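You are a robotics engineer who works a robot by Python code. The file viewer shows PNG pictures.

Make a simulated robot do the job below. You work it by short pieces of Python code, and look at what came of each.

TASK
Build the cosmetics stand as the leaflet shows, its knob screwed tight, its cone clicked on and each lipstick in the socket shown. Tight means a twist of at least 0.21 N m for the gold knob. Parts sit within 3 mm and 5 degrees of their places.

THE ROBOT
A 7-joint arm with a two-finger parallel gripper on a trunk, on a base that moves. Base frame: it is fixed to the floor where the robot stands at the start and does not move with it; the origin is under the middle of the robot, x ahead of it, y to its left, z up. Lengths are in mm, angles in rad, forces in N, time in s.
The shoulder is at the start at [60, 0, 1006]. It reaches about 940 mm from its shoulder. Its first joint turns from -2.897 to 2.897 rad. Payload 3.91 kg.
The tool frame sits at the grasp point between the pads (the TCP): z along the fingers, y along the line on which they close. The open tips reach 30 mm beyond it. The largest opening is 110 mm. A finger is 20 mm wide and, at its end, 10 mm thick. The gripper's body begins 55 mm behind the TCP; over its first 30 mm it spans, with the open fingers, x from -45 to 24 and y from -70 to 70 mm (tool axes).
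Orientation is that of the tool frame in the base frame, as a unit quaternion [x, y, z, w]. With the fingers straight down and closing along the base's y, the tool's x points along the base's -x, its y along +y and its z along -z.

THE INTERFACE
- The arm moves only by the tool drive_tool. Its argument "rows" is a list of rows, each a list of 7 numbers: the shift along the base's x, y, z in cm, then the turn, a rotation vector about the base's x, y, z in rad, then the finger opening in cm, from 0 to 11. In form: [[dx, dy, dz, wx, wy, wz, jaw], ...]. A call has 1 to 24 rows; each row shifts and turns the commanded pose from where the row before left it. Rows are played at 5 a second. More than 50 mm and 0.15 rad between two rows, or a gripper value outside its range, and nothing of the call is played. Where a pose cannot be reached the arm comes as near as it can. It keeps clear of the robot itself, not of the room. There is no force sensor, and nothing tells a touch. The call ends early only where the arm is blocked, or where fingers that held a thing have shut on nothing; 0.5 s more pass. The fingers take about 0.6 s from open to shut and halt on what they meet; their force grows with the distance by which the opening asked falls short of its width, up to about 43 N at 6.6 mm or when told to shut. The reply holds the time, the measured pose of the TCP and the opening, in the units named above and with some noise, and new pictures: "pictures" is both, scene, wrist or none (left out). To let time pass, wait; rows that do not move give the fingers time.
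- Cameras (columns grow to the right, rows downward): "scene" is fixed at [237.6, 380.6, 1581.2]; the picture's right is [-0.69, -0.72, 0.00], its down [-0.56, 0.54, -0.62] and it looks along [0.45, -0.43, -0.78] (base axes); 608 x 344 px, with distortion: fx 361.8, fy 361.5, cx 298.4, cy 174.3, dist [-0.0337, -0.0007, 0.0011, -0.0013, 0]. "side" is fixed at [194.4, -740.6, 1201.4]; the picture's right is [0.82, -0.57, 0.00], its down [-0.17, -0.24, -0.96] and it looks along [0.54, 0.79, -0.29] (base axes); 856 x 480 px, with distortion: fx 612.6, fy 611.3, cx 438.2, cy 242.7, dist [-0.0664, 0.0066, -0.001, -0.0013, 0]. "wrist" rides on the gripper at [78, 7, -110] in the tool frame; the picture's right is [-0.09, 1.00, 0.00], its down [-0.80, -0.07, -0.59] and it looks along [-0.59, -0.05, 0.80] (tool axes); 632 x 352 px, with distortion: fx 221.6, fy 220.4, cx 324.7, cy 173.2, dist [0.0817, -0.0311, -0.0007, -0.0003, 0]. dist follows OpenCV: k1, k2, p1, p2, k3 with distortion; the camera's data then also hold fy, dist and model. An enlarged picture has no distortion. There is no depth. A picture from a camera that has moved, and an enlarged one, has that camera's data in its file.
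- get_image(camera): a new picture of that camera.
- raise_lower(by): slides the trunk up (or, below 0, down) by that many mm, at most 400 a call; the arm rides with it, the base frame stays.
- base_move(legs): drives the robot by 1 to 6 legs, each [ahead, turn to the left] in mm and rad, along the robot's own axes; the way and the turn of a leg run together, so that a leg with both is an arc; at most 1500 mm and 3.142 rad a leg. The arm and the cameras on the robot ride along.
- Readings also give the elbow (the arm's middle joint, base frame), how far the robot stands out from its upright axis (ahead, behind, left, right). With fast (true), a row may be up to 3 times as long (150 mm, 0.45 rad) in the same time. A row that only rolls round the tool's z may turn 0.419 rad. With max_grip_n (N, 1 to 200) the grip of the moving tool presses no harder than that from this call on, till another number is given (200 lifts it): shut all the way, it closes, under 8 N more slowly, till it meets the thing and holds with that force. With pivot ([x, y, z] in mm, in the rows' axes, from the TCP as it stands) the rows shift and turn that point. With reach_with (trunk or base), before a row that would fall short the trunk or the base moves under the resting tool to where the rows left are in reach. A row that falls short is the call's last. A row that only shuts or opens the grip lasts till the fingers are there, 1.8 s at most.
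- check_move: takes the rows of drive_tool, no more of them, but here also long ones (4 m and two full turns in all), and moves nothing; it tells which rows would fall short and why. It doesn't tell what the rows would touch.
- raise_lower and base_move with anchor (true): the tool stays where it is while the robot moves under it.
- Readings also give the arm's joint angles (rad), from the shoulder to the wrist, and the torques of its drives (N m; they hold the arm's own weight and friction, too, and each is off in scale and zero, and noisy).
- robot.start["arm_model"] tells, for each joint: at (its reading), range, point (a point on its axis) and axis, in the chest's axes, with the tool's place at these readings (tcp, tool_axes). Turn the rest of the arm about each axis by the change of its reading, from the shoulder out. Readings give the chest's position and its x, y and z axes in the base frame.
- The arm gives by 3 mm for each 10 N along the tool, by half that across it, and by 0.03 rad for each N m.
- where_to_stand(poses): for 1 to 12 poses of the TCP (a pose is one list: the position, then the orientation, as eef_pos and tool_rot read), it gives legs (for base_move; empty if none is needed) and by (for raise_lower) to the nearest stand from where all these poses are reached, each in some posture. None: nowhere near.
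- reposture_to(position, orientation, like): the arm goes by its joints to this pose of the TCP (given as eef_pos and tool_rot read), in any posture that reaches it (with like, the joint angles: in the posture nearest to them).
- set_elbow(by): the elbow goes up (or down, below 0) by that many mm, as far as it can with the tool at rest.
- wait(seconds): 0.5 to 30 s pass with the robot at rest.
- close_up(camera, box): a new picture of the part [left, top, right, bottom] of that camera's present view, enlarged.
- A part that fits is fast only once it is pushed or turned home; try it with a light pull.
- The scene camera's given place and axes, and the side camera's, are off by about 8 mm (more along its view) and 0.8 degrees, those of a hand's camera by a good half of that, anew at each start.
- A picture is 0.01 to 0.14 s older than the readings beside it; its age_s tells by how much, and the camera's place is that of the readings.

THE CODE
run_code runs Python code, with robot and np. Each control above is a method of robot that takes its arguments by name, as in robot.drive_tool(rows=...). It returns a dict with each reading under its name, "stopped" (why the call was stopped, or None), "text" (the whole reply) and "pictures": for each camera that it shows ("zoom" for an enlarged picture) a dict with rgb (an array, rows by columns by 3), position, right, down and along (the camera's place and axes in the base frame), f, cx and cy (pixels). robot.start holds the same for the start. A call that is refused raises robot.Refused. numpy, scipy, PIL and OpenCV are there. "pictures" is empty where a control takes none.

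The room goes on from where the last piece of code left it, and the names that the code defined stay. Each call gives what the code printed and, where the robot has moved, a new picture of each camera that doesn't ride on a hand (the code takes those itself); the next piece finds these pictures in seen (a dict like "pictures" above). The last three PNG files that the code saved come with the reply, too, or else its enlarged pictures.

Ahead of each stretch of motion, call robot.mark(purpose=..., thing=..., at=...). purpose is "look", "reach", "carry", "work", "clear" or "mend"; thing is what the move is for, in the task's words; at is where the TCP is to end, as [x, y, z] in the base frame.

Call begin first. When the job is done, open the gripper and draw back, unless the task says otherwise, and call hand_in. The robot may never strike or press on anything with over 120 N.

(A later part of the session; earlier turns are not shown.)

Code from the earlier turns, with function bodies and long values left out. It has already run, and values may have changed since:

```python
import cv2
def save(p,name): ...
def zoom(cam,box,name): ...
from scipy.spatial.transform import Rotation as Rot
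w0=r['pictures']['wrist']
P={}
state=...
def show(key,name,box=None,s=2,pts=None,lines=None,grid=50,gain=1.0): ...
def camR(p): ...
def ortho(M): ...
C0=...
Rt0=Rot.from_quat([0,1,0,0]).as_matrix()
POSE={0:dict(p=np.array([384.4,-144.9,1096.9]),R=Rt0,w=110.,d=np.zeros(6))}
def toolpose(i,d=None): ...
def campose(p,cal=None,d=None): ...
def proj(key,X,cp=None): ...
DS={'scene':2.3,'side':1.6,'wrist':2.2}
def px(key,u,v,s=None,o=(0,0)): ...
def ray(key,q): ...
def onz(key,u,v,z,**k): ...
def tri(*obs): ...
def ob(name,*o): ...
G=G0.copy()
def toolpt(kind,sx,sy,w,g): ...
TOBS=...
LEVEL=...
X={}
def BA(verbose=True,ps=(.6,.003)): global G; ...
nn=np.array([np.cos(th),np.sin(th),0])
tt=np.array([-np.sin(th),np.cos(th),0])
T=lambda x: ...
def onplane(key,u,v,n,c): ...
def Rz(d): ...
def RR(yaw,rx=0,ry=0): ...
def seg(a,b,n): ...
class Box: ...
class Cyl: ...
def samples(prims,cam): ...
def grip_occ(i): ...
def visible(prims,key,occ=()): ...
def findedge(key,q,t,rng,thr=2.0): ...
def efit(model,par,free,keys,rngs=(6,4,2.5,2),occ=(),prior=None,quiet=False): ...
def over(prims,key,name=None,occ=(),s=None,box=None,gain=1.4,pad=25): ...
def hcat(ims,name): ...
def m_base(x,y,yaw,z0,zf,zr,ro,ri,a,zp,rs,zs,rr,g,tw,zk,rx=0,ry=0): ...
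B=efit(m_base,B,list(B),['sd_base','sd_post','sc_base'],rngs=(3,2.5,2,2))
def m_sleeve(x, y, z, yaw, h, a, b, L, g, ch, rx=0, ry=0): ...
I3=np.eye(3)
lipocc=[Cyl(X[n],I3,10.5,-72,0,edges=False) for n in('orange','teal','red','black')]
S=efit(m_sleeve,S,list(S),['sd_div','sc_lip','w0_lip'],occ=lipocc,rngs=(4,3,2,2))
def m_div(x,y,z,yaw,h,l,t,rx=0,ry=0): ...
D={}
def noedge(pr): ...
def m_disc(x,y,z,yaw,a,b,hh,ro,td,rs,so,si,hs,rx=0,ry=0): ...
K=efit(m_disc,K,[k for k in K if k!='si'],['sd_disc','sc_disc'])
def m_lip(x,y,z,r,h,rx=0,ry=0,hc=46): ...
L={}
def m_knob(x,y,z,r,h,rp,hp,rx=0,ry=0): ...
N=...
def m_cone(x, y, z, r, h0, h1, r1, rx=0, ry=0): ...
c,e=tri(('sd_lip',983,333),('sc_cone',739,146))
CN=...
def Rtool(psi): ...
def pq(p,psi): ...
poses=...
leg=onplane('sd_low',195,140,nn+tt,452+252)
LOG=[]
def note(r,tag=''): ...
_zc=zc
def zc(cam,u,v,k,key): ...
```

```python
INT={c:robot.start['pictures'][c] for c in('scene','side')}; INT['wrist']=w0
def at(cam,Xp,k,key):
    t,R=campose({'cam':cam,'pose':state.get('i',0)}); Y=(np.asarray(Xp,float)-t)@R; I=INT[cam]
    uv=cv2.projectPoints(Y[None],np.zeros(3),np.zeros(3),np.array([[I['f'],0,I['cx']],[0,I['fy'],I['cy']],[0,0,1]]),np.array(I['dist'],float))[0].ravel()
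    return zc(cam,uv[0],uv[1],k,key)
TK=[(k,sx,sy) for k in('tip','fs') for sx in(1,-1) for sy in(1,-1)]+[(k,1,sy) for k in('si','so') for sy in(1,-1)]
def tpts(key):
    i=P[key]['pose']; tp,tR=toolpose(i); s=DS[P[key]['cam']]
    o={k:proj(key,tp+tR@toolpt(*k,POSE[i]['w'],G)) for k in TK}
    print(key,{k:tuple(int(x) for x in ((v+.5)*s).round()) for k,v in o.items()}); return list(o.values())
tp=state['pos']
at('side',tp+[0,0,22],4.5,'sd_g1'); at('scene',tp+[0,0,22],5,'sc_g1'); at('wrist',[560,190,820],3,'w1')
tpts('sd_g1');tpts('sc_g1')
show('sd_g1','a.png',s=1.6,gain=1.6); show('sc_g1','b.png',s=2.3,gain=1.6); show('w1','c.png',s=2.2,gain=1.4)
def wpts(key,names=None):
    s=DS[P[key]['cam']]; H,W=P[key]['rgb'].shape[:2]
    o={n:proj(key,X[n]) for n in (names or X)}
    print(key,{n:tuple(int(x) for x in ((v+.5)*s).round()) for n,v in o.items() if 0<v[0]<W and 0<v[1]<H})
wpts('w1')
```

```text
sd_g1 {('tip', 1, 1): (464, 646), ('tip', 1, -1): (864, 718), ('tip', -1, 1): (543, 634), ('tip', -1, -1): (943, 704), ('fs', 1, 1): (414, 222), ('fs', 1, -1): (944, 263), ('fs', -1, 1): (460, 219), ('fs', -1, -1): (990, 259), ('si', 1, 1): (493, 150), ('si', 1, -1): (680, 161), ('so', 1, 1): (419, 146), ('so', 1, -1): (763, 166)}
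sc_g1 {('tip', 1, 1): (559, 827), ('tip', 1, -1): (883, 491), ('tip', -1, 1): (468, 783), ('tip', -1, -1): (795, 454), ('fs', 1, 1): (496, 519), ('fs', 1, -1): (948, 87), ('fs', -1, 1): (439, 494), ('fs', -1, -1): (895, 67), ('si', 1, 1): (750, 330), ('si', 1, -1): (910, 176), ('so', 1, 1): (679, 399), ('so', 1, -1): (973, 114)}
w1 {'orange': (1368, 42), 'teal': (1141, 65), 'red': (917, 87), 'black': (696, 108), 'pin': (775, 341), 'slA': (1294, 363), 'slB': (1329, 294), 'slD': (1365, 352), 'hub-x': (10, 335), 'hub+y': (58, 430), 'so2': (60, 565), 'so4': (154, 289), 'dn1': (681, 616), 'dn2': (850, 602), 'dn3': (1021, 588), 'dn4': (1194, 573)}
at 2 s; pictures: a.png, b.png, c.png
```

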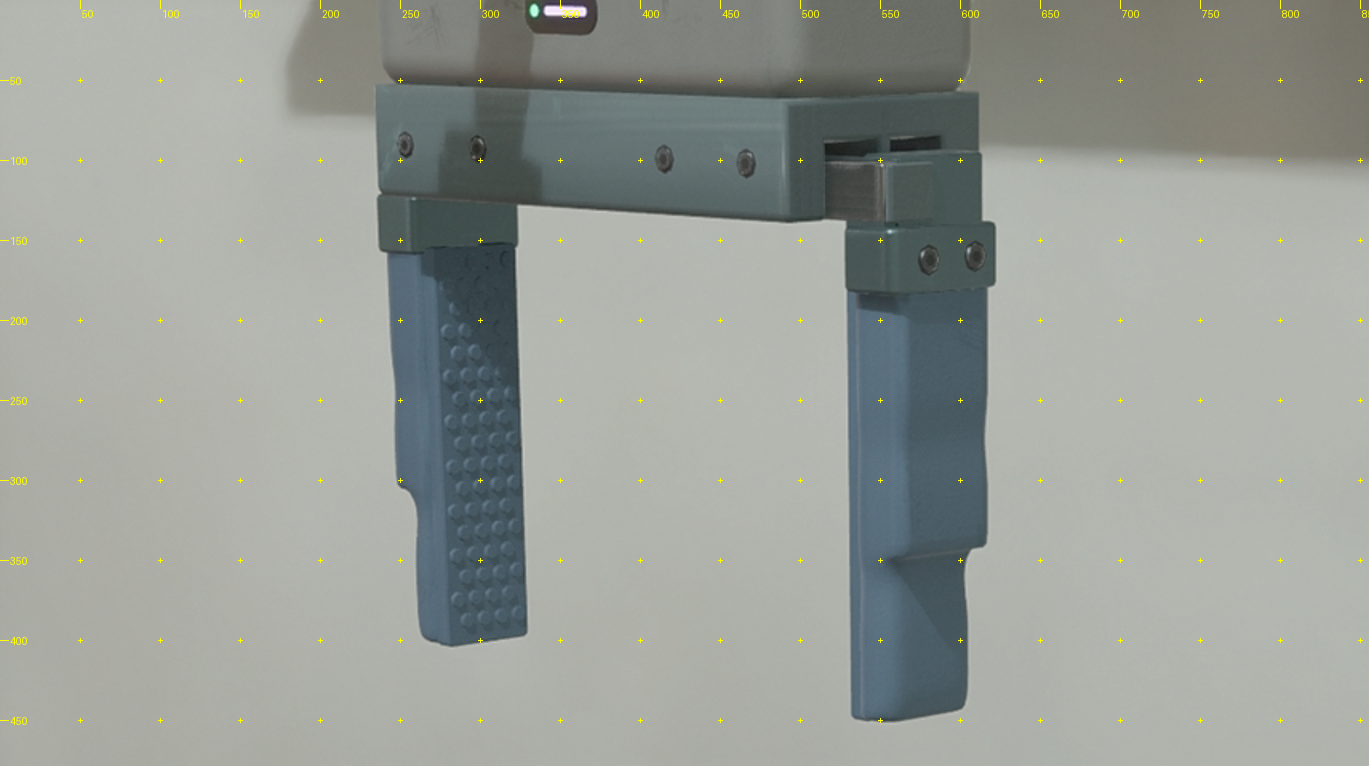

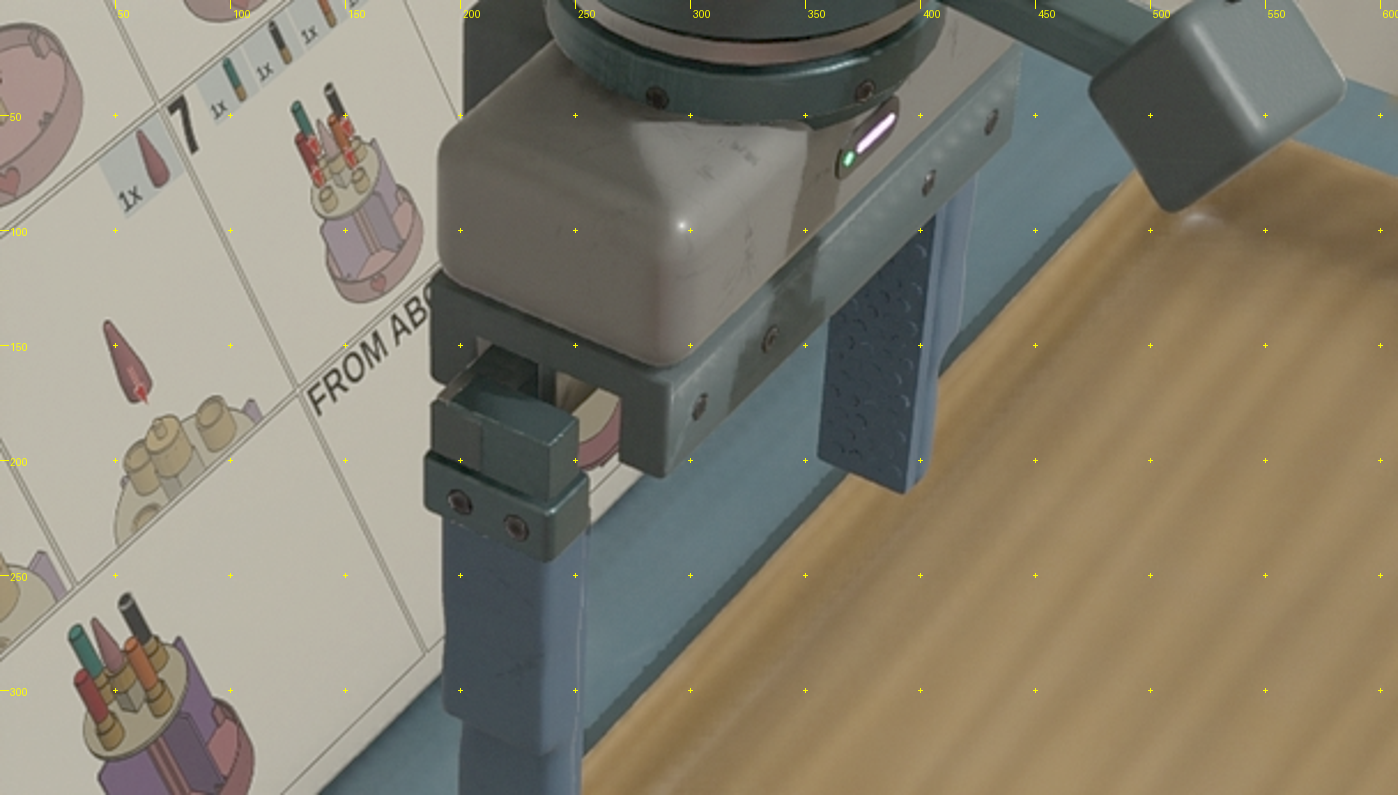

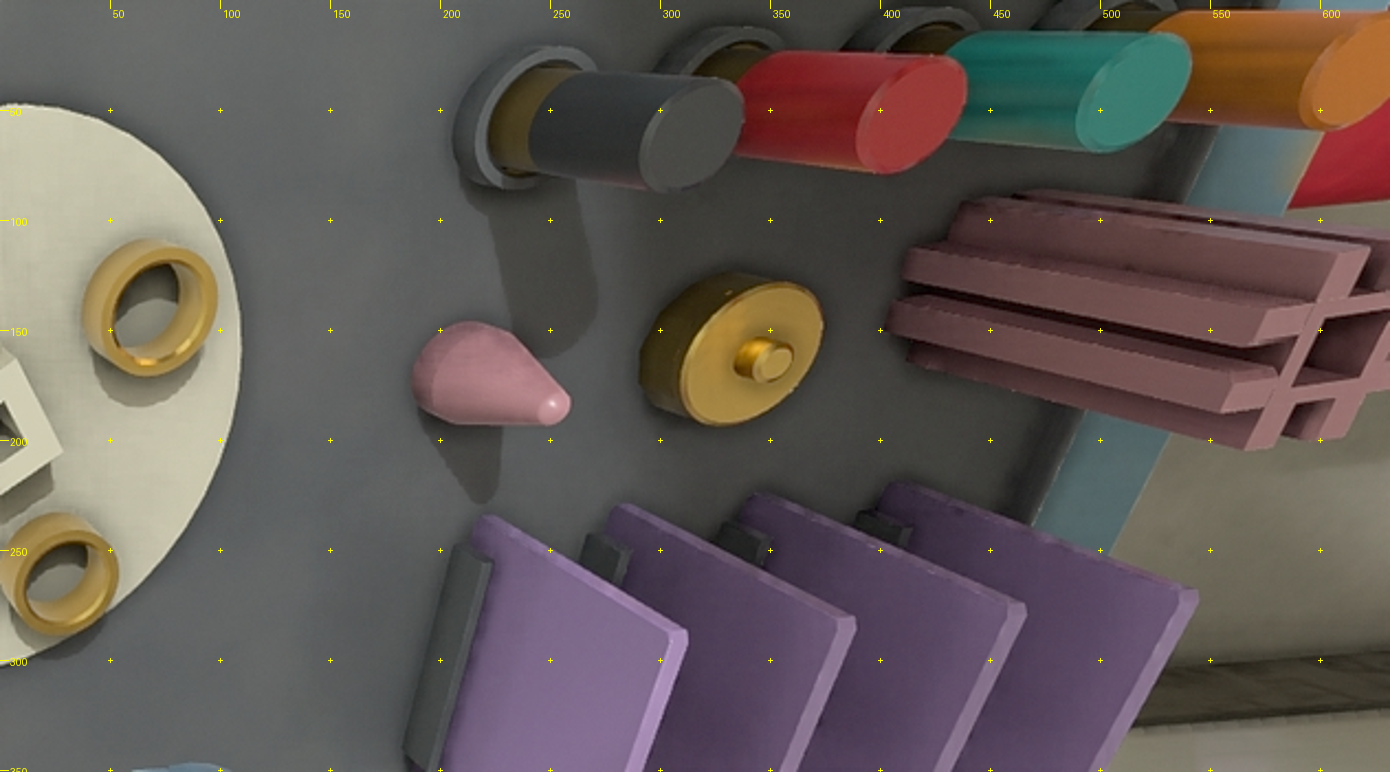

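```python
def tob(key,d,s=1):
    for k,v in d.items(): TOBS.append((k,(key,*v),s*(1.7 if k[0]=='tip' else 1)))
def wob(key,d):
    for n,v in d.items(): ob(n,(key,*v))
tob('sd_g1',{('tip',1,1):(449,647),('tip',-1,1):(528,635),('fs',1,-1):(929,260),('fs',-1,-1):(975,256),('si',1,1):(477,148),('si',1,-1):(664,159),('so',1,1):(404,144),('so',1,-1):(745,163)})
tob('sc_g1',{('tip',1,-1):(904,495),('tip',-1,-1):(816,458),('fs',1,1):(516,527),('fs',-1,1):(459,501),('si',1,1):(771,338),('si',1,-1):(929,182),('so',1,1):(700,406),('so',1,-1):(991,121)})
wob('w1',{'teal':(1137,92),'red':(914,114),'black':(693,135),'pin':(773,363),'slA':(1291,389),'slB':(1326,319),'slD':(1361,378),'hub+y':(63,451),'so2':(63,583),'so4':(157,311),'dn1':(679,637),'dn2':(847,623),'dn3':(1017,610),'dn4':(1189,597)})
BA(2)
```

```text
slA sd_div [-1.612 -0.501]
slB sd_div [-1.719 -1.034]
('tip', 1, 1) sd_g0 [-0.009 -2.052]
('tip', 1, -1) sc_g0 [-2.536  0.101]
cost 49.55726582141163 191
{'scene': array([-4.479,  4.657, -4.3  ,  0.009, -0.016,  0.002]), 'side': array([ 2.874,  4.897, -0.468, -0.   ,  0.005,  0.002]), 'wrist': array([-8.488,  2.922,  8.519,  0.007, -0.005, -0.007])}
[  9.727  29.854  23.167  24.959  45.92  -63.734   5.477  16.332 -48.275]
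{0: array([ 1.002,  0.121, -0.151, -0.   ,  0.   , -0.002]), 1: array([-0.971, -0.212,  0.198, -0.003,  0.001, -0.   ])}
post [879.6 175.5 920.2] [1.7 1.3 1.3]
heart_t [791.8 152.6 766.8] [1.6 1.3 1.5]
orange [508.9 287.1 838.9] [1.1 1.4 1.2]
teal [516.6 246.1 838.9] [1.1 1.3 1.2]
red [524.2 205.1 838.9] [1.1 1.1 1.2]
black [531.9 164.  838.8] [1.  1.  1.2]
pin [573.  235.2 794.5] [1.2 1.3 1.3]
slA [560.3 289.4 865.1] [1.2 1.4 1.1]
slB [548.3 286.5 865.1] [1.2 1.4 1.1]
slC [545.2 298.4 865.1] [1.2 1.4 1.1]
slD [557.  301.6 865.1] [1.2 1.4 1.1]
hub+x [626.7  50.4 795.6] [1.1 0.9 1.2]
hub-y [607.6  33.  795.6] [1.1 0.8 1.2]
hub-x [590.1  52.  795.6] [1.1 0.9 1.2]
hub+y [609.5  69.7 795.6] [1.1 0.9 1.2]
so1 [639.1  16.8 789.7] [1.2 0.8 1.3]
so2 [642.6  81.4 789.7] [1.2 0.9 1.3]
so3 [574.6  20.5 789.7] [1.  0.8 1.3]
so4 [577.9  85.1 789.7] [1.1 0.9 1.3]
dn1 [620.5 195.5 864. ] [1.1 1.1 1.1]
dn2 [613.9 230.6 864. ] [1.2 1.2 1.1]
dn3 [607.3 265.8 864. ] [1.2 1.3 1.1]
dn4 [600.7 300.8 864. ] [1.2 1.4 1.1]
df1 [691.4 209.  864.5] [1.3 1.2 1.2]
df2 [684.6 244.3 864.5] [1.3 1.3 1.2]
df3 [678.1 279.3 864.5] [1.4 1.4 1.2]
df4 [671.6 314.6 864.6] [1.4 1.5 1.2]
lf0 [963.1 -25.6 999.8] [2.  1.3 1.4]
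lf1 [1035.7 -419.1  999.8] [2.4 1.7 1.4]
lf2 [ 993.1 -427.1  925.7] [2.4 1.7 1.5]
lf3 [ 949.3 -435.3  848.6] [2.4 1.7 1.7]
lf4 [ 908.3 -442.7  774. ] [2.3 1.6 1.6]
lf5 [835.7 -49.4 774. ] [1.9 1.3 1.6]
at 2 s; pictures: none, as the robot has not moved
```

```python
CMD=dict(p=np.array([605.9,-54.2,1097.0]),R=Rtool(np.degrees(0.183)),w=110.)
def yawof(R): M=R@Rt0.T; return np.degrees(np.arctan2(M[1,0],M[0,0]))
def tiltof(R): z=-R[:,2]; return np.degrees([-z[1],z[0]])
def Rt(psi,rx=0,ry=0): return RR(psi,rx,ry)@Rt0
def sstep(u): u=np.clip(u,0,1); return u*u*(3-2*u)
def plan(wps,R=None,w=None,step=40,blend=40,rspan=(0,1),wspan=(0,1),n=None,dyaw=None,rstep=.14):
    pts=[CMD['p']]+[np.asarray(q,float) for q in wps]; R=CMD['R'] if R is None else R; w=CMD['w'] if w is None else w
    bl=blend if hasattr(blend,'__len__') else [blend]*len(pts)
    path=[pts[0]]
    for i in range(1,len(pts)-1):
        a,b,c=pts[i-1:i+2]; la,lc=np.linalg.norm(b-a),np.linalg.norm(c-b); bb=bl[i-1]; b1,b2=bb if hasattr(bb,'__len__') else (bb,bb)
        s=b+(a-b)/la*min(b1,la*(1 if i==1 else .5)); e=b+(c-b)/lc*min(b2,lc*(1 if i==len(pts)-2 else .5))
        path+=[(1-u)**2*s+2*u*(1-u)*b+u*u*e for u in np.linspace(0,1,25)]
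    path=np.array(path+[pts[-1]]); al=np.r_[0,np.cumsum(np.linalg.norm(np.diff(path,axis=0),axis=1)+1e-9)]
    rv=Rot.from_matrix(R@CMD['R'].T).as_rotvec()
    def lin(u,sp): 
        v=np.clip((u-sp[0])/(sp[1]-sp[0]),0,1); return v if sp==(0,1) else .5*v+.5*sstep(v)
    for N_ in ([n] if n else range(1,25)):
        k=np.arange(N_)+.5; v=np.minimum(1,np.minimum(k,N_-k)/min(3.5,N_/3+.01)); u=np.r_[0,np.cumsum(v)/v.sum()]
        Q=np.c_[tuple(np.interp(u*al[-1],al,path[:,j]) for j in range(3))]; dq=np.diff(Q,axis=0); dr=np.diff(lin(u,rspan))[:,None]*rv
        if np.linalg.norm(dq,axis=1).max()<=step and np.linalg.norm(dr,axis=1).max()<=rstep: break
    W=CMD['w']+(w-CMD['w'])*lin(u[1:],wspan)
    return np.c_[dq/10,dr,W/10]
def drive(rows,tag='',**kw):
    rows=np.asarray(rows,float); r=robot.drive_tool(rows=rows.round(6).tolist(),pictures='none',**kw)
    for x in rows: CMD['p']=CMD['p']+x[:3]*10; CMD['R']=Rot.from_rotvec(x[3:6]).as_matrix()@CMD['R']; CMD['w']=x[6]*10
    i=note(r,tag); q=POSE[i]
    print(i,tag,'t',r['time'],'stop',r['stopped'],'pos',q['p'],'err',(q['p']-CMD['p']).round(1),'yaw %.2f (%.2f)'%(yawof(q['R']),yawof(CMD['R'])),'tilt',tiltof(q['R']).round(2),'w',q['w'],'\n    q',q['q'],'tau',q['tau'],'elbow',r['elbow'],'chest',r['chest position'][2])
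    if r['stopped']: print(r['text'])
    return r
def go(wps,tag='',kw={},**k): return drive(plan(wps,**k),tag,**kw)
cs=np.mean([X['sl'+k] for k in 'ABCD'],0); print(cs)
rows=plan([[cs[0],cs[1],975],[cs[0],cs[1],910]],R=Rt(13.9),w=54,blend=[(150,55)],wspan=(.1,.8))
print(len(rows),robot.check_move(rows=rows.tolist())['text'])
robot.mark(purpose='reach',thing='pink column of the cosmetics stand',at=[float(cs[0]),float(cs[1]),862])
r=drive(rows,'above sleeve'); print(r['text'])
```

```text
[552.705 294.001 865.097]
14 every row is in reach
2 above sleeve t 5.0 stop None pos [553.4 295.4 908. ] err [ 0.7  1.4 -2. ] yaw 13.78 (13.90) tilt [-0.1  -0.13] w 54.7 
    q [-0.199  0.307  0.405  2.166 -0.188  0.7    0.674] tau [ -0.27 -12.54   1.39  -5.46   0.07  -0.07  -0.01] elbow [390.7, 96.9, 1359.3] chest 1006.8
time: 5.0
eef_pos: [553.4, 295.4, 908.0]
tool_rot: [-0.12, 0.993, -0.001, 0.001]
gripper_width: 54.7
joint angles: [-0.199, 0.307, 0.405, 2.166, -0.188, 0.7, 0.674]
joint torques: [-0.27, -12.54, 1.39, -5.46, 0.07, -0.07, -0.01]
elbow: [390.7, 96.9, 1359.3]
joints allow a turn about the tool's z of: [3.491, -4.538]
trunk travel left (down, up): [-451.0, 159.0]
robot x, y, heading: [203.0, 21.7, 0.182]
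stands out: [456.0, 250.0, 267.0, 258.0]
chest position: [200.4, 19.0, 1006.8]
chest axes: [[0.9832, 0.1825, -0.0001], [-0.1825, 0.9832, -0.0002], [0.0001, 0.0002, 1.0]]
at 5 s; pictures: scene, side
```

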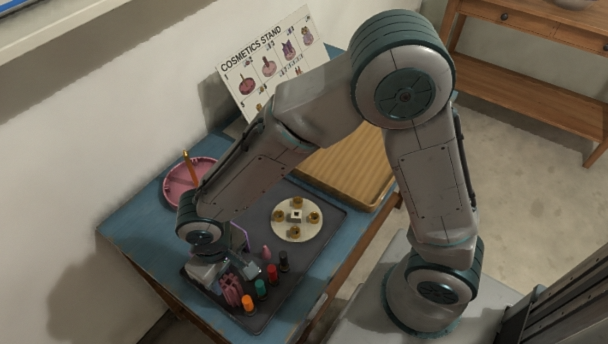

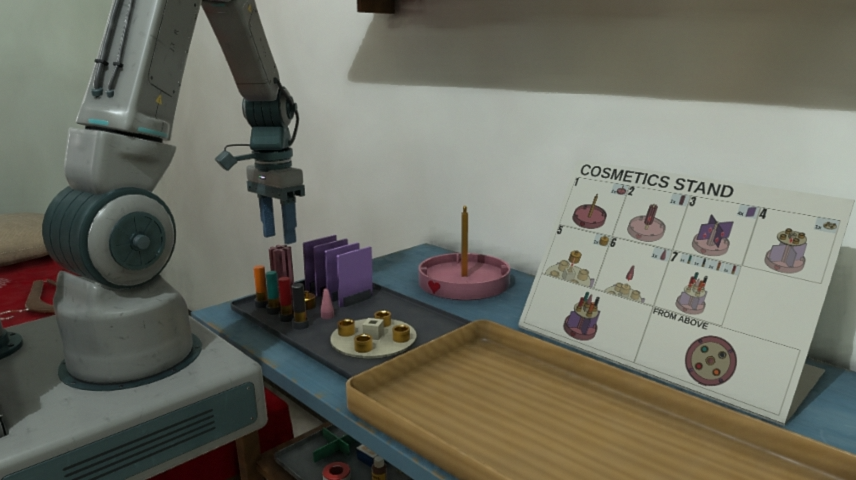

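```python
tp=state['pos']
at('side',tp+[0,0,15],5.5,'sd_g2'); at('scene',tp+[0,0,15],5.5,'sc_g2'); at('wrist',[550,255,830],2.2,'w2')
tpts('sd_g2');tpts('sc_g2'); wpts('w2')
show('sd_g2','a.png',s=1.6,gain=1.6); show('sc_g2','b.png',s=2.3,gain=1.6); show('w2','c.png',s=2.2,gain=1.4)
for _ in range(4):
    p=robot.get_image(camera='wrist')['pictures']['wrist']; print(p['position'],p['along'],p['age_s'])
print(P['w2']['position'])
```

```text
sd_g2 {('tip', 1, 1): (593, 581), ('tip', 1, -1): (746, 633), ('tip', -1, 1): (673, 561), ('tip', -1, -1): (827, 611), ('fs', 1, 1): (532, 200), ('fs', 1, -1): (780, 264), ('fs', -1, 1): (578, 191), ('fs', -1, -1): (827, 254), ('si', 1, 1): (500, 153), ('si', 1, -1): (641, 188), ('so', 1, 1): (443, 139), ('so', 1, -1): (703, 204)}
sc_g2 {('tip', 1, 1): (688, 691), ('tip', 1, -1): (905, 408), ('tip', -1, 1): (592, 626), ('tip', -1, -1): (812, 349), ('fs', 1, 1): (488, 567), ('fs', 1, -1): (875, 92), ('fs', -1, 1): (430, 528), ('fs', -1, -1): (818, 57), ('si', 1, 1): (650, 478), ('si', 1, -1): (874, 199), ('so', 1, 1): (551, 603), ('so', 1, -1): (963, 88)}
w2 {'orange': (911, 145), 'teal': (610, 154), 'red': (312, 162), 'black': (17, 169), 'pin': (616, 418), 'slA': (871, 568), 'slB': (861, 489), 'slC': (949, 481), 'slD': (958, 560)}
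[ 473.8  282.6 1019.3] [ 0.59   0.09  -0.803] 0.123
[ 473.8  282.6 1019.3] [ 0.59   0.09  -0.803] 0.123
[ 473.8  282.6 1019.3] [ 0.59   0.09  -0.803] 0.123
[ 473.8  282.6 1019.3] [ 0.59   0.09  -0.803] 0.123
[ 473.8  282.6 1019.3]
at 5 s; pictures: a.png, b.png, c.png
```

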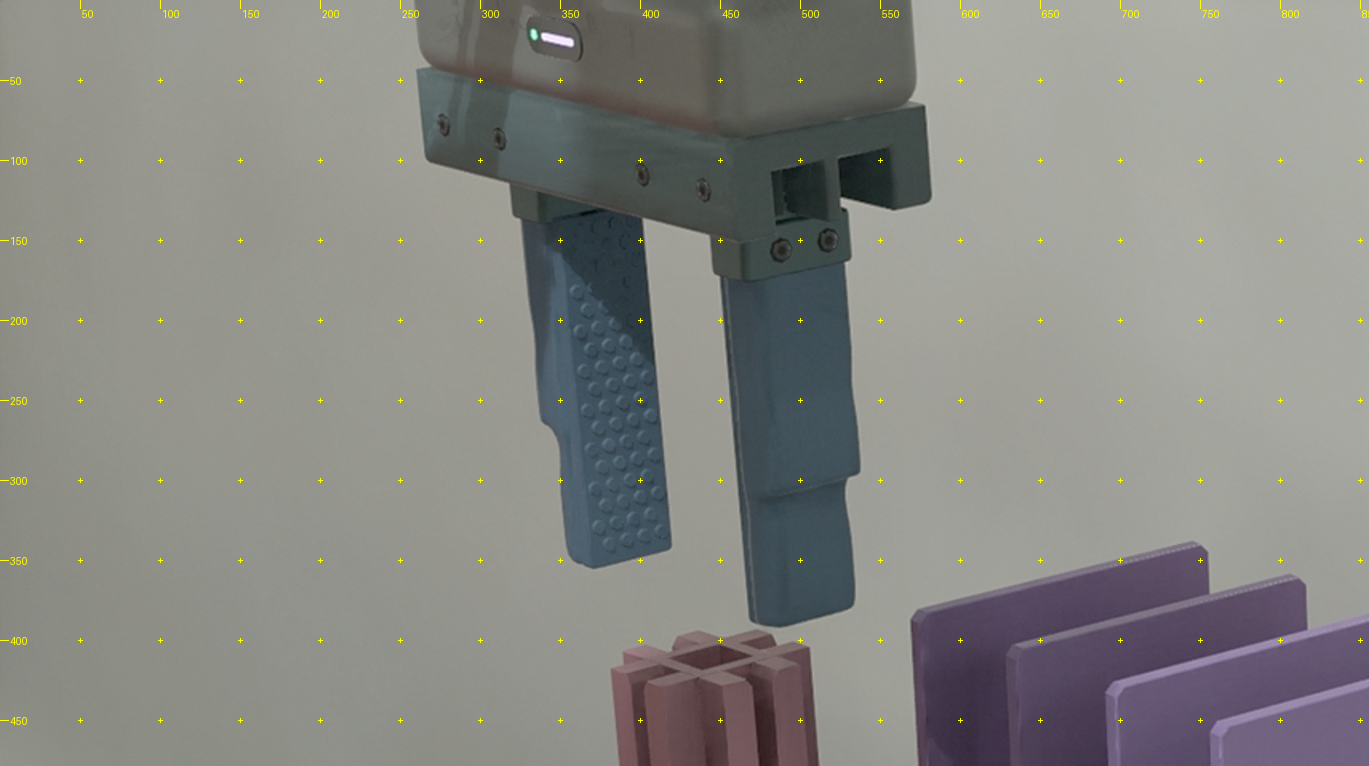

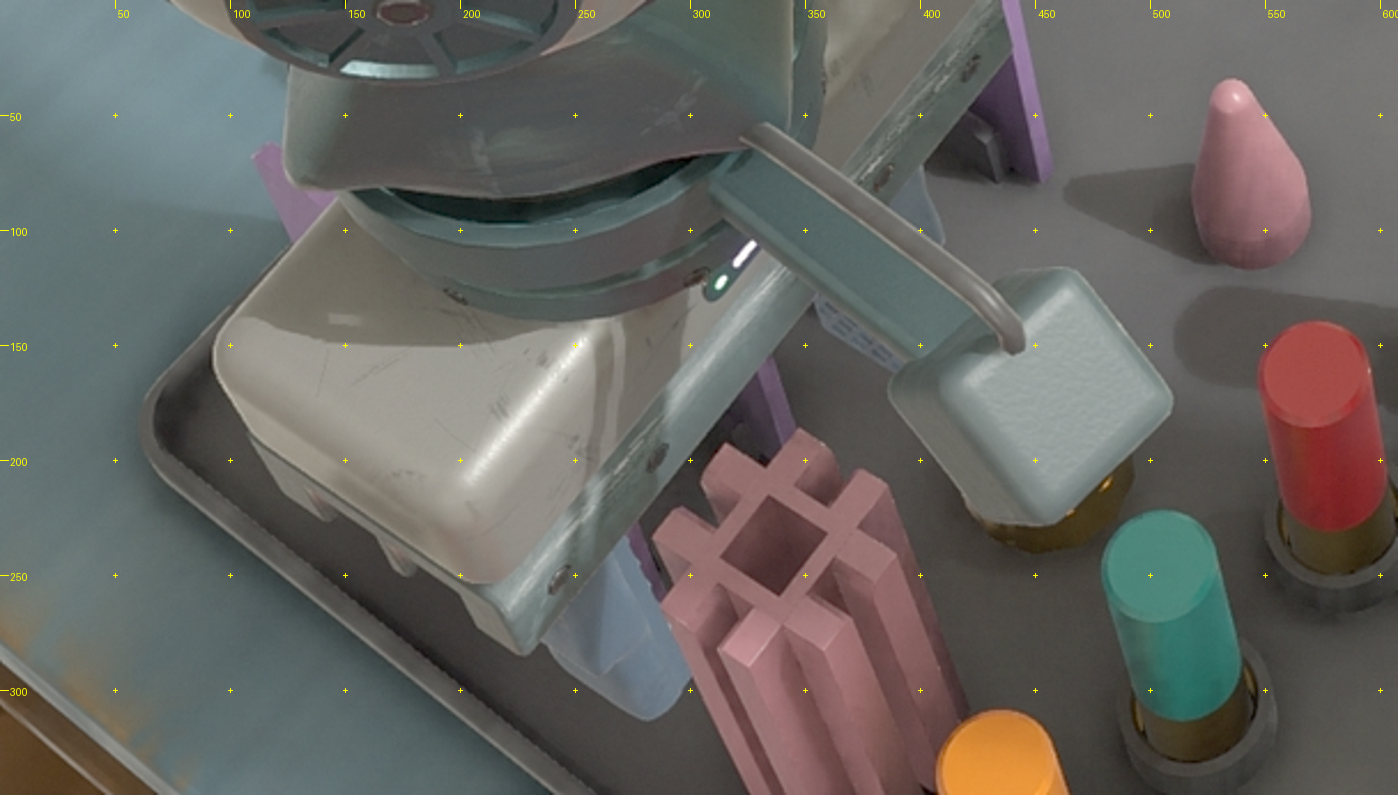

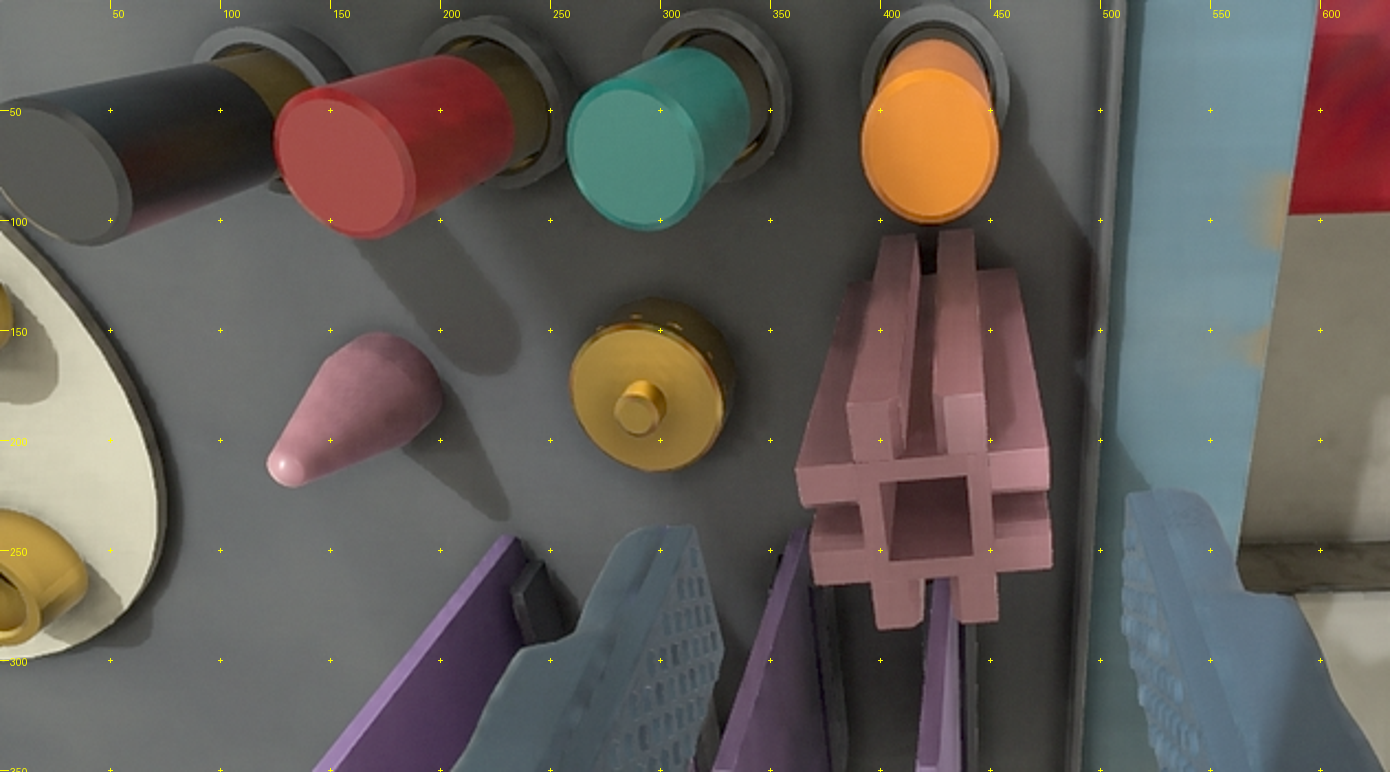

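```python
def camread(p):
    Rw=ortho(camR(p))@C0['wrist'][1].T; return np.array(p['position'])-Rw@C0['wrist'][0],Rw
for i,k in((0,'w0_g'),(1,'w1'),(2,'w2')):
    a,Ra=camread(P[k]); print(i,a.round(1),POSE[i]['p'],yawof(Ra),yawof(POSE[i]['R']),tiltof(Ra),tiltof(POSE[i]['R']))
POSE[0]['p']=np.array([384.6,-145.4,1097.3]); POSE[1]['p']=(camread(P['w1'])[0]+POSE[1]['p']+[605.9,-54.4,1097.3])/3; POSE[2]['p']=(camread(P['w2'])[0]+POSE[2]['p']+CMD['p'])/3
POSE[2]['w']=54.4
tob('sd_g2',{('tip',1,1):(592,570),('tip',-1,1):(673,548),('fs',1,-1):(781,250),('fs',-1,-1):(828,240),('si',1,1):(499,139),('si',1,-1):(642,174),('so',1,1):(443,125),('so',1,-1):(703,189)})
tob('sc_g2',{('si',1,1):(657,457),('si',1,-1):(883,178),('so',1,1):(559,580),('so',1,-1):(970,68)},1.3)
tob('w2',{('tip',1,-1):(695,525),('tip',1,1):(1126,492)})
wob('w2',{'orange':(930,147),'teal':(634,160),'red':(340,166),'pin':(636,413),'slA':(890,561),'slB':(880,482),'slC':(967,476),'slD':(974,555)})
BA(2)
```

```text
0 [ 383.5 -144.9 1097.9] [ 384.4 -144.9 1096.9] -1.7978582985495993e-14 0.0 [ 0. -0.] [ 0. -0.]
1 [ 604.1  -53.9 1097. ] [ 605.9  -54.  1097. ] 10.593484453747127 10.440712897280747 [-0.11   0.038] [0.114 0.01 ]
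2 [551.5 294.3 909.5] [553.4 295.4 908. ] 13.839236034313027 13.781207886680116 [-0.085 -0.162] [-0.1   -0.127]
slA sd_div [-1.956 -0.417]
slB sd_div [-2.112 -0.854]
hub-x sd_disc [-0.267  1.52 ]
('tip', 1, 1) sd_g0 [-0.165 -2.541]
('tip', -1, 1) sd_g0 [ 0.017 -1.821]
('tip', -1, 1) w0_g [-1.631  0.519]
('tip', 1, -1) sc_g0 [-2.223 -0.032]
('tip', 1, -1) w2 [ 2.459 -0.992]
('tip', 1, 1) w2 [-2.396 -0.055]
cost 61.93893510203038 235
{'scene': array([-6.426,  5.444, -2.635,  0.01 , -0.016,  0.004]), 'side': array([ 2.346,  2.417,  0.531, -0.001,  0.006,  0.003]), 'wrist': array([-8.398,  2.967,  8.21 ,  0.007, -0.005, -0.007])}
[  9.75   29.875  23.138  25.051  45.983 -63.939   5.497  16.686 -48.462]
{0: array([ 0.254,  0.247, -0.546, -0.001,  0.   , -0.   ]), 1: array([-0.269, -0.002, -0.166, -0.003,  0.001,  0.001]), 2: array([ 0.047, -0.325,  0.828, -0.002,  0.001, -0.001])}
post [880.8 177.  918.7] [0.9 0.8 1. ]
heart_t [792.6 153.9 764.8] [0.9 0.8 1. ]
orange [508.3 288.4 837.4] [0.6 0.6 0.8]
teal [516.1 247.3 837.4] [0.6 0.6 0.8]
red [523.8 206.  837.4] [0.5 0.5 0.8]
black [531.5 164.8 837.4] [0.5 0.5 0.8]
pin [572.7 236.5 792.6] [0.6 0.6 0.9]
slA [559.9 290.8 863.7] [0.6 0.6 0.8]
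slB [547.7 287.8 863.7] [0.6 0.6 0.8]
slC [544.7 299.8 863.6] [0.6 0.6 0.8]
slD [556.6 303.1 863.7] [0.6 0.6 0.8]
hub+x [626.9  51.  793.9] [0.7 0.6 0.8]
hub-y [607.6  33.6 794. ] [0.7 0.6 0.8]
hub-x [590.   52.6 794. ] [0.6 0.6 0.8]
hub+y [609.5  70.3 794. ] [0.6 0.6 0.8]
so1 [639.3  17.4 788.1] [0.7 0.6 0.8]
so2 [642.7  82.1 788.1] [0.7 0.6 0.8]
so3 [574.6  21.  788.1] [0.6 0.6 0.8]
so4 [577.8  85.7 788.1] [0.6 0.6 0.8]
dn1 [620.5 196.6 862.6] [0.6 0.6 0.8]
dn2 [613.8 231.8 862.6] [0.6 0.6 0.8]
dn3 [607.1 267.2 862.5] [0.6 0.6 0.8]
dn4 [600.5 302.3 862.5] [0.6 0.7 0.8]
df1 [691.7 210.3 863. ] [0.6 0.6 0.9]
df2 [684.8 245.7 863. ] [0.6 0.6 0.9]
df3 [678.2 280.8 863. ] [0.7 0.7 0.9]
df4 [671.7 316.2 863. ] [0.7 0.7 0.9]
lf0 [964.8 -24.7 998.8] [1.3 1.1 1.2]
lf1 [1038.5 -419.6  998.8] [1.8 1.3 1.2]
lf2 [ 995.8 -427.7  924.5] [1.8 1.3 1.4]
lf3 [ 951.8 -436.   846.9] [1.9 1.3 1.4]
lf4 [ 910.6 -443.5  772.1] [1.8 1.2 1.3]
lf5 [836.9 -48.8 772.1] [1.3 1.1 1.3]
at 5 s; pictures: none, as the robot has not moved
```

```python
def scl(d,ks,s=1.0125):
    for k in ks: d[k]*=s
B.update(x=X['post'][0],y=X['post'][1]); scl(B,['ro','ri','rr','a'])
for k in('z0','zf','zr','zp','zs','zk'): B[k]=X['post'][2]+(B[k]-921.7)*1.0125
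B=efit(m_base,B,[k for k in B if k!='zs'],['sd_base','sd_post','sc_base'],rngs=(3,2.5,2,2))
lipocc=[Cyl(X[n],I3,10.5,-73,0,edges=False) for n in('orange','teal','red','black')]
c=np.mean([X['sl'+k] for k in 'ABCD'],0); S.update(x=c[0],y=c[1],z=c[2],h=99,g=2.7)
S=efit(m_sleeve,S,list(S),['sd_div','sc_lip','w0_lip','w1','w2'],occ=lipocc,rngs=(4,3,2,2))
for i in D:
    c=(X['dn%d'%i]+X['df%d'%i])/2; D[i].update(x=c[0]+.3,y=c[1],z=863.1,h=98,l=74.4)
for i in D:
    occ=[p for j in D if j!=i for p in noedge(m_div(**D[j]))]+noedge(m_sleeve(**S))+lipocc+[Box([D[j]['x'],D[j]['y']+2,765],Rz(10.85),[-30,-7,0],[30,7,17],edges=False) for j in D]
    D[i]=efit(m_div,D[i],list(D[i]),['sd_div','sc_div','sc_cone','w0_div','w1','w2'],occ=occ,rngs=(3,2,2))
c=np.mean([X[k] for k in LEVEL[2]],0); K.update(x=c[0],y=c[1],z=c[2]); scl(K,['ro','rs','hh'])
K=efit(m_disc,K,[k for k in K if k!='si'],['sd_disc','sc_disc'],rngs=(3,2,2))
for n in L:
    occ=[Cyl(X[m],I3,10,-72,0,edges=False) for m in L if m!=n]+[Cyl(X[m],I3,14,-73,-60,edges=False) for m in L]
    L[n]=efit(m_lip,dict(x=X[n][0],y=X[n][1],z=X[n][2],r=9.7,h=72,rx=0,ry=0),['x','y','z','r','rx','ry'],['sd_lip','sc_lip','sc_cone','w0_lip','w2'],occ=occ,rngs=(3,2,2))
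N.update(x=X['pin'][0],y=X['pin'][1],z=X['pin'][2]); N=efit(m_knob,N,['x','y','z','r','h','rp','hp'],['sd_lip','sc_lip','w0_lip','w1','w2'],occ=lipocc,rngs=(3,2,2))
c,e=tri(('sd_lip',983,333),('sc_cone',739,146)); CN.update(x=c[0],y=c[1],z=764.3,h1=48)
CN=efit(m_cone,CN,['x','y','z','r','h0','r1'],['sd_lip','sc_cone','w0_div','w1','w2'])
print(toolpose(2)[0],CMD['p'],tiltof(toolpose(2)[1]),yawof(toolpose(2)[1]))
at('wrist',[S['x'],S['y'],S['z']-15],5,'w2s'); over(m_sleeve(**S),'w2s','a.png')
```

```text
x=880.93(0.02) y=177.12(0.02) yaw=59.71(0.02) z0=761.96(0.04) zf=775.53(0.04) zr=793.92(0.01) ro=90.34(0.02) ri=87.17(0.03) a=11.77(0.03) zp=904.00(0.09) rs=3.62(0.06) rr=74.49(0.03) g=4.99(0.10) tw=3.88(0.06) zk=793.79(0.04) rx=0.01(0.01) ry=0.04(0.01) | [('sd_base', 461, 0.15), ('sd_post', 466, 0.15), ('sc_base', 524, 0.25)]
x=552.10(0.02) y=295.34(0.02) z=863.84(0.02) yaw=13.94(0.05) h=99.91(0.14) a=6.29(0.02) b=9.49(0.01) L=17.95(0.02) g=2.41(0.03) ch=1.42(0.03) rx=-0.06(0.02) ry=-0.02(0.02) | [('sd_div', 128, 0.38), ('sc_lip', 280, 0.2), ('w0_lip', 199, 0.27), ('w1', 246, 0.2), ('w2', 250, 0.25)]
x=656.38(0.04) y=203.42(0.03) z=863.00(0.03) yaw=10.59(0.03) h=98.32(0.23) l=74.62(0.05) t=4.05(0.04) rx=1.71(0.03) ry=0.41(0.04) | [('sd_div', 114, 0.19), ('sc_div', 115, 0.13), ('sc_cone', 42, 0.05), ('w0_div', 53, 0.31), ('w1', 67, 0.22), ('w2', 48, 0.12)]
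x=649.69(0.07) y=238.76(0.02) z=863.01(0.03) yaw=10.61(0.05) h=98.06(0.58) l=74.51(0.13) t=4.04(0.03) rx=1.75(0.03) ry=0.41(0.05) | [('sd_div', 84, 0.18), ('sc_div', 116, 0.1), ('sc_cone', 82, 0.08), ('w0_div', 61, 0.22), ('w1', 68, 0.16)]
x=643.00(0.10) y=274.12(0.02) z=863.06(0.03) yaw=10.66(0.06) h=98.50(0.25) l=74.49(0.19) t=4.02(0.03) rx=1.74(0.04) ry=0.45(0.04) | [('sd_div', 93, 0.22), ('sc_div', 105, 0.1), ('sc_cone', 65, 0.08), ('w0_div', 87, 0.32), ('w1', 67, 0.2), ('w2', 50, 0.28)]
x=636.37(0.05) y=309.40(0.03) z=863.06(0.03) yaw=10.67(0.04) h=98.40(0.24) l=74.51(0.09) t=3.99(0.04) rx=1.78(0.04) ry=0.42(0.05) | [('sd_div', 93, 0.17), ('sc_div', 69, 0.08), ('sc_cone', 50, 0.19), ('w0_div', 98, 0.27), ('w1', 70, 0.31), ('w2', 32, 0.57)]
x=608.56(0.02) y=52.12(0.02) z=793.87(0.03) yaw=41.99(0.03) a=6.30(0.03) b=13.06(0.02) hh=24.00(0.03) ro=67.95(0.02) td=4.01(0.04) rs=45.99(0.02) so=13.77(0.02) hs=17.99(0.03) rx=-0.02(0.02) ry=0.04(0.02) | [('sd_disc', 389, 0.13), ('sc_disc', 410, 0.24)]
x=508.47(0.04) y=288.63(0.04) z=837.68(0.05) r=9.73(0.02) rx=-0.16(0.09) ry=-0.15(0.08) | [('sd_lip', 37, 0.74), ('sc_lip', 52, 0.27), ('w0_lip', 58, 0.3), ('w2', 57, 0.27)]
x=516.17(0.03) y=247.44(0.03) z=837.71(0.04) r=9.73(0.02) rx=-0.13(0.07) ry=-0.24(0.08) | [('sd_lip', 33, 0.22), ('sc_lip', 58, 0.14), ('sc_cone', 54, 0.13), ('w0_lip', 57, 0.28), ('w2', 58, 0.3)]
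x=523.91(0.03) y=206.22(0.03) z=837.69(0.05) r=9.71(0.02) rx=-0.13(0.08) ry=-0.00(0.08) | [('sd_lip', 48, 0.67), ('sc_lip', 58, 0.21), ('sc_cone', 57, 0.21), ('w0_lip', 57, 0.45), ('w2', 57, 0.12)]
x=531.59(0.04) y=165.13(0.04) z=837.57(0.05) r=9.53(0.02) rx=-0.32(0.10) ry=0.06(0.09) | [('sd_lip', 50, 0.4), ('sc_lip', 24, 0.21), ('sc_cone', 55, 0.23), ('w0_lip', 47, 0.3), ('w2', 46, 0.23)]
x=572.76(0.03) y=236.83(0.03) z=792.66(0.10) r=15.95(0.03) h=19.57(0.09) rp=4.47(0.04) hp=9.09(0.11) | [('sd_lip', 44, 0.31), ('sc_lip', 89, 0.33), ('w0_lip', 59, 0.52), ('w1', 90, 0.28), ('w2', 87, 0.22)]
x=585.13(0.02) y=175.69(0.02) z=764.12(0.08) r=11.04(0.03) h0=12.02(0.29) r1=3.92(0.04) | [('sd_lip', 64, 0.21), ('sc_cone', 64, 0.1), ('w0_div', 46, 0.4), ('w1', 63, 0.12), ('w2', 63, 0.15)]
[552.589 294.241 909.995] [552.705 294.001 910.   ] [-0.199 -0.075] 13.701804796071636
at 5 s; pictures: a.png
```

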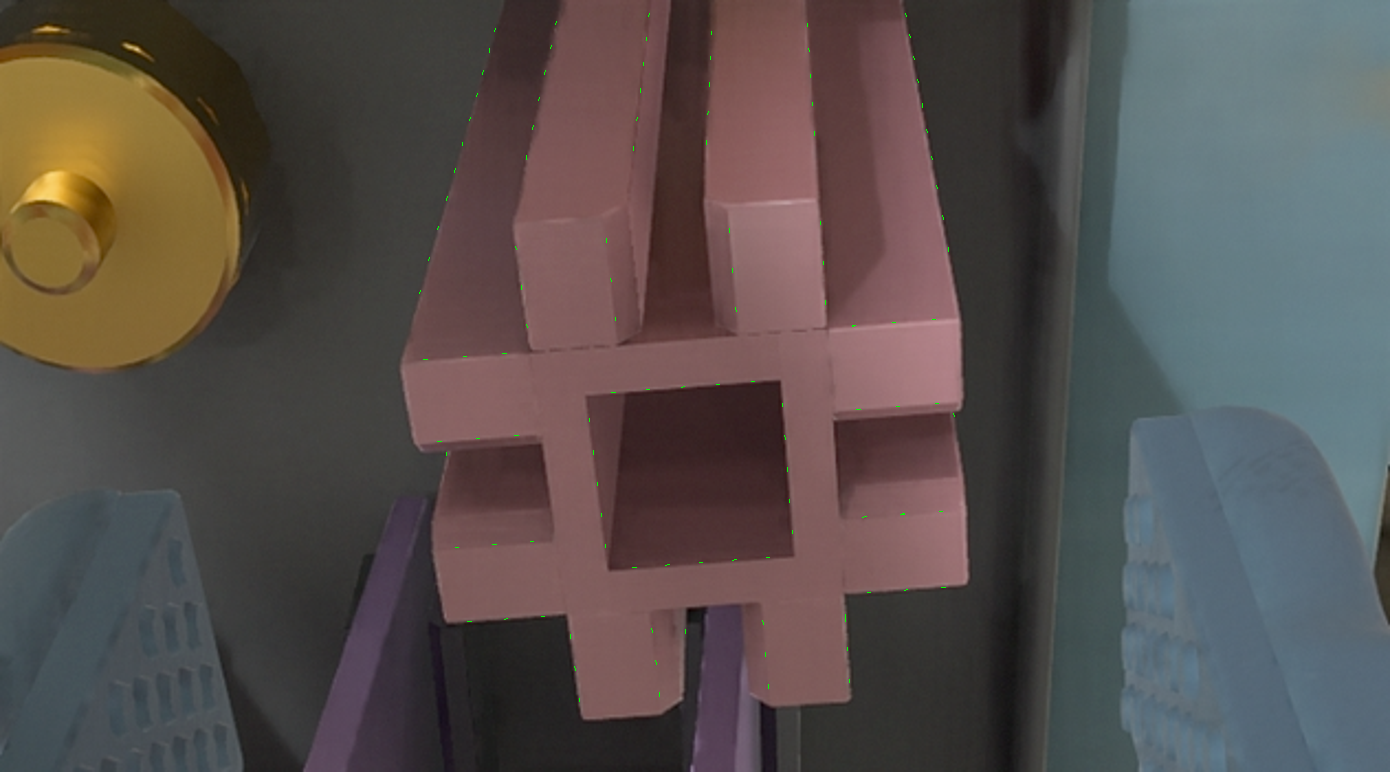

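```python
def grip(w,n=1): return np.array([[0,0,0,0,0,0,w/10]]*n)
rows=np.r_[plan([[S['x']+.1,S['y']-.15,861]],R=Rt(S['yaw']),step=14),grip(54),grip(0)]
r=drive(rows,'grip sleeve',max_grip_n=30)
c=np.array([S['x'],S['y'],S['z']])
at('wrist',c-[0,0,25],3.5,'w3'); at('side',c-[0,0,10],5.5,'sd3')
S3=efit(m_sleeve,S,['x','y','z','yaw','rx','ry'],['w3','sd3'],occ=lipocc,rngs=(8,5,3,2))
over(m_sleeve(**S3),'w3','a.png'); over(m_sleeve(**S3),'sd3','b.png',occ=lipocc)
```

```text
3 grip sleeve t 8.0 stop None pos [552.8 294.  860.6] err [ 0.6 -1.2 -0.4] yaw 13.55 (13.94) tilt [ 0.03 -0.23] w 35.8 
    q [-0.251  0.408  0.353  2.203 -0.264  0.567  0.742] tau [ -0.31 -12.93   1.74  -5.07   0.08  -0.05  -0.02] elbow [421.9, 115.4, 1340.7] chest 1006.8
x=553.40(0.08) y=295.89(0.05) z=863.70(0.12) yaw=13.56(0.12) rx=-1.78(0.08) ry=1.31(0.11) | [('w3', 79, 0.34), ('sd3', 53, 0.45)]
at 8 s; pictures: scene, side, a.png, b.png
```

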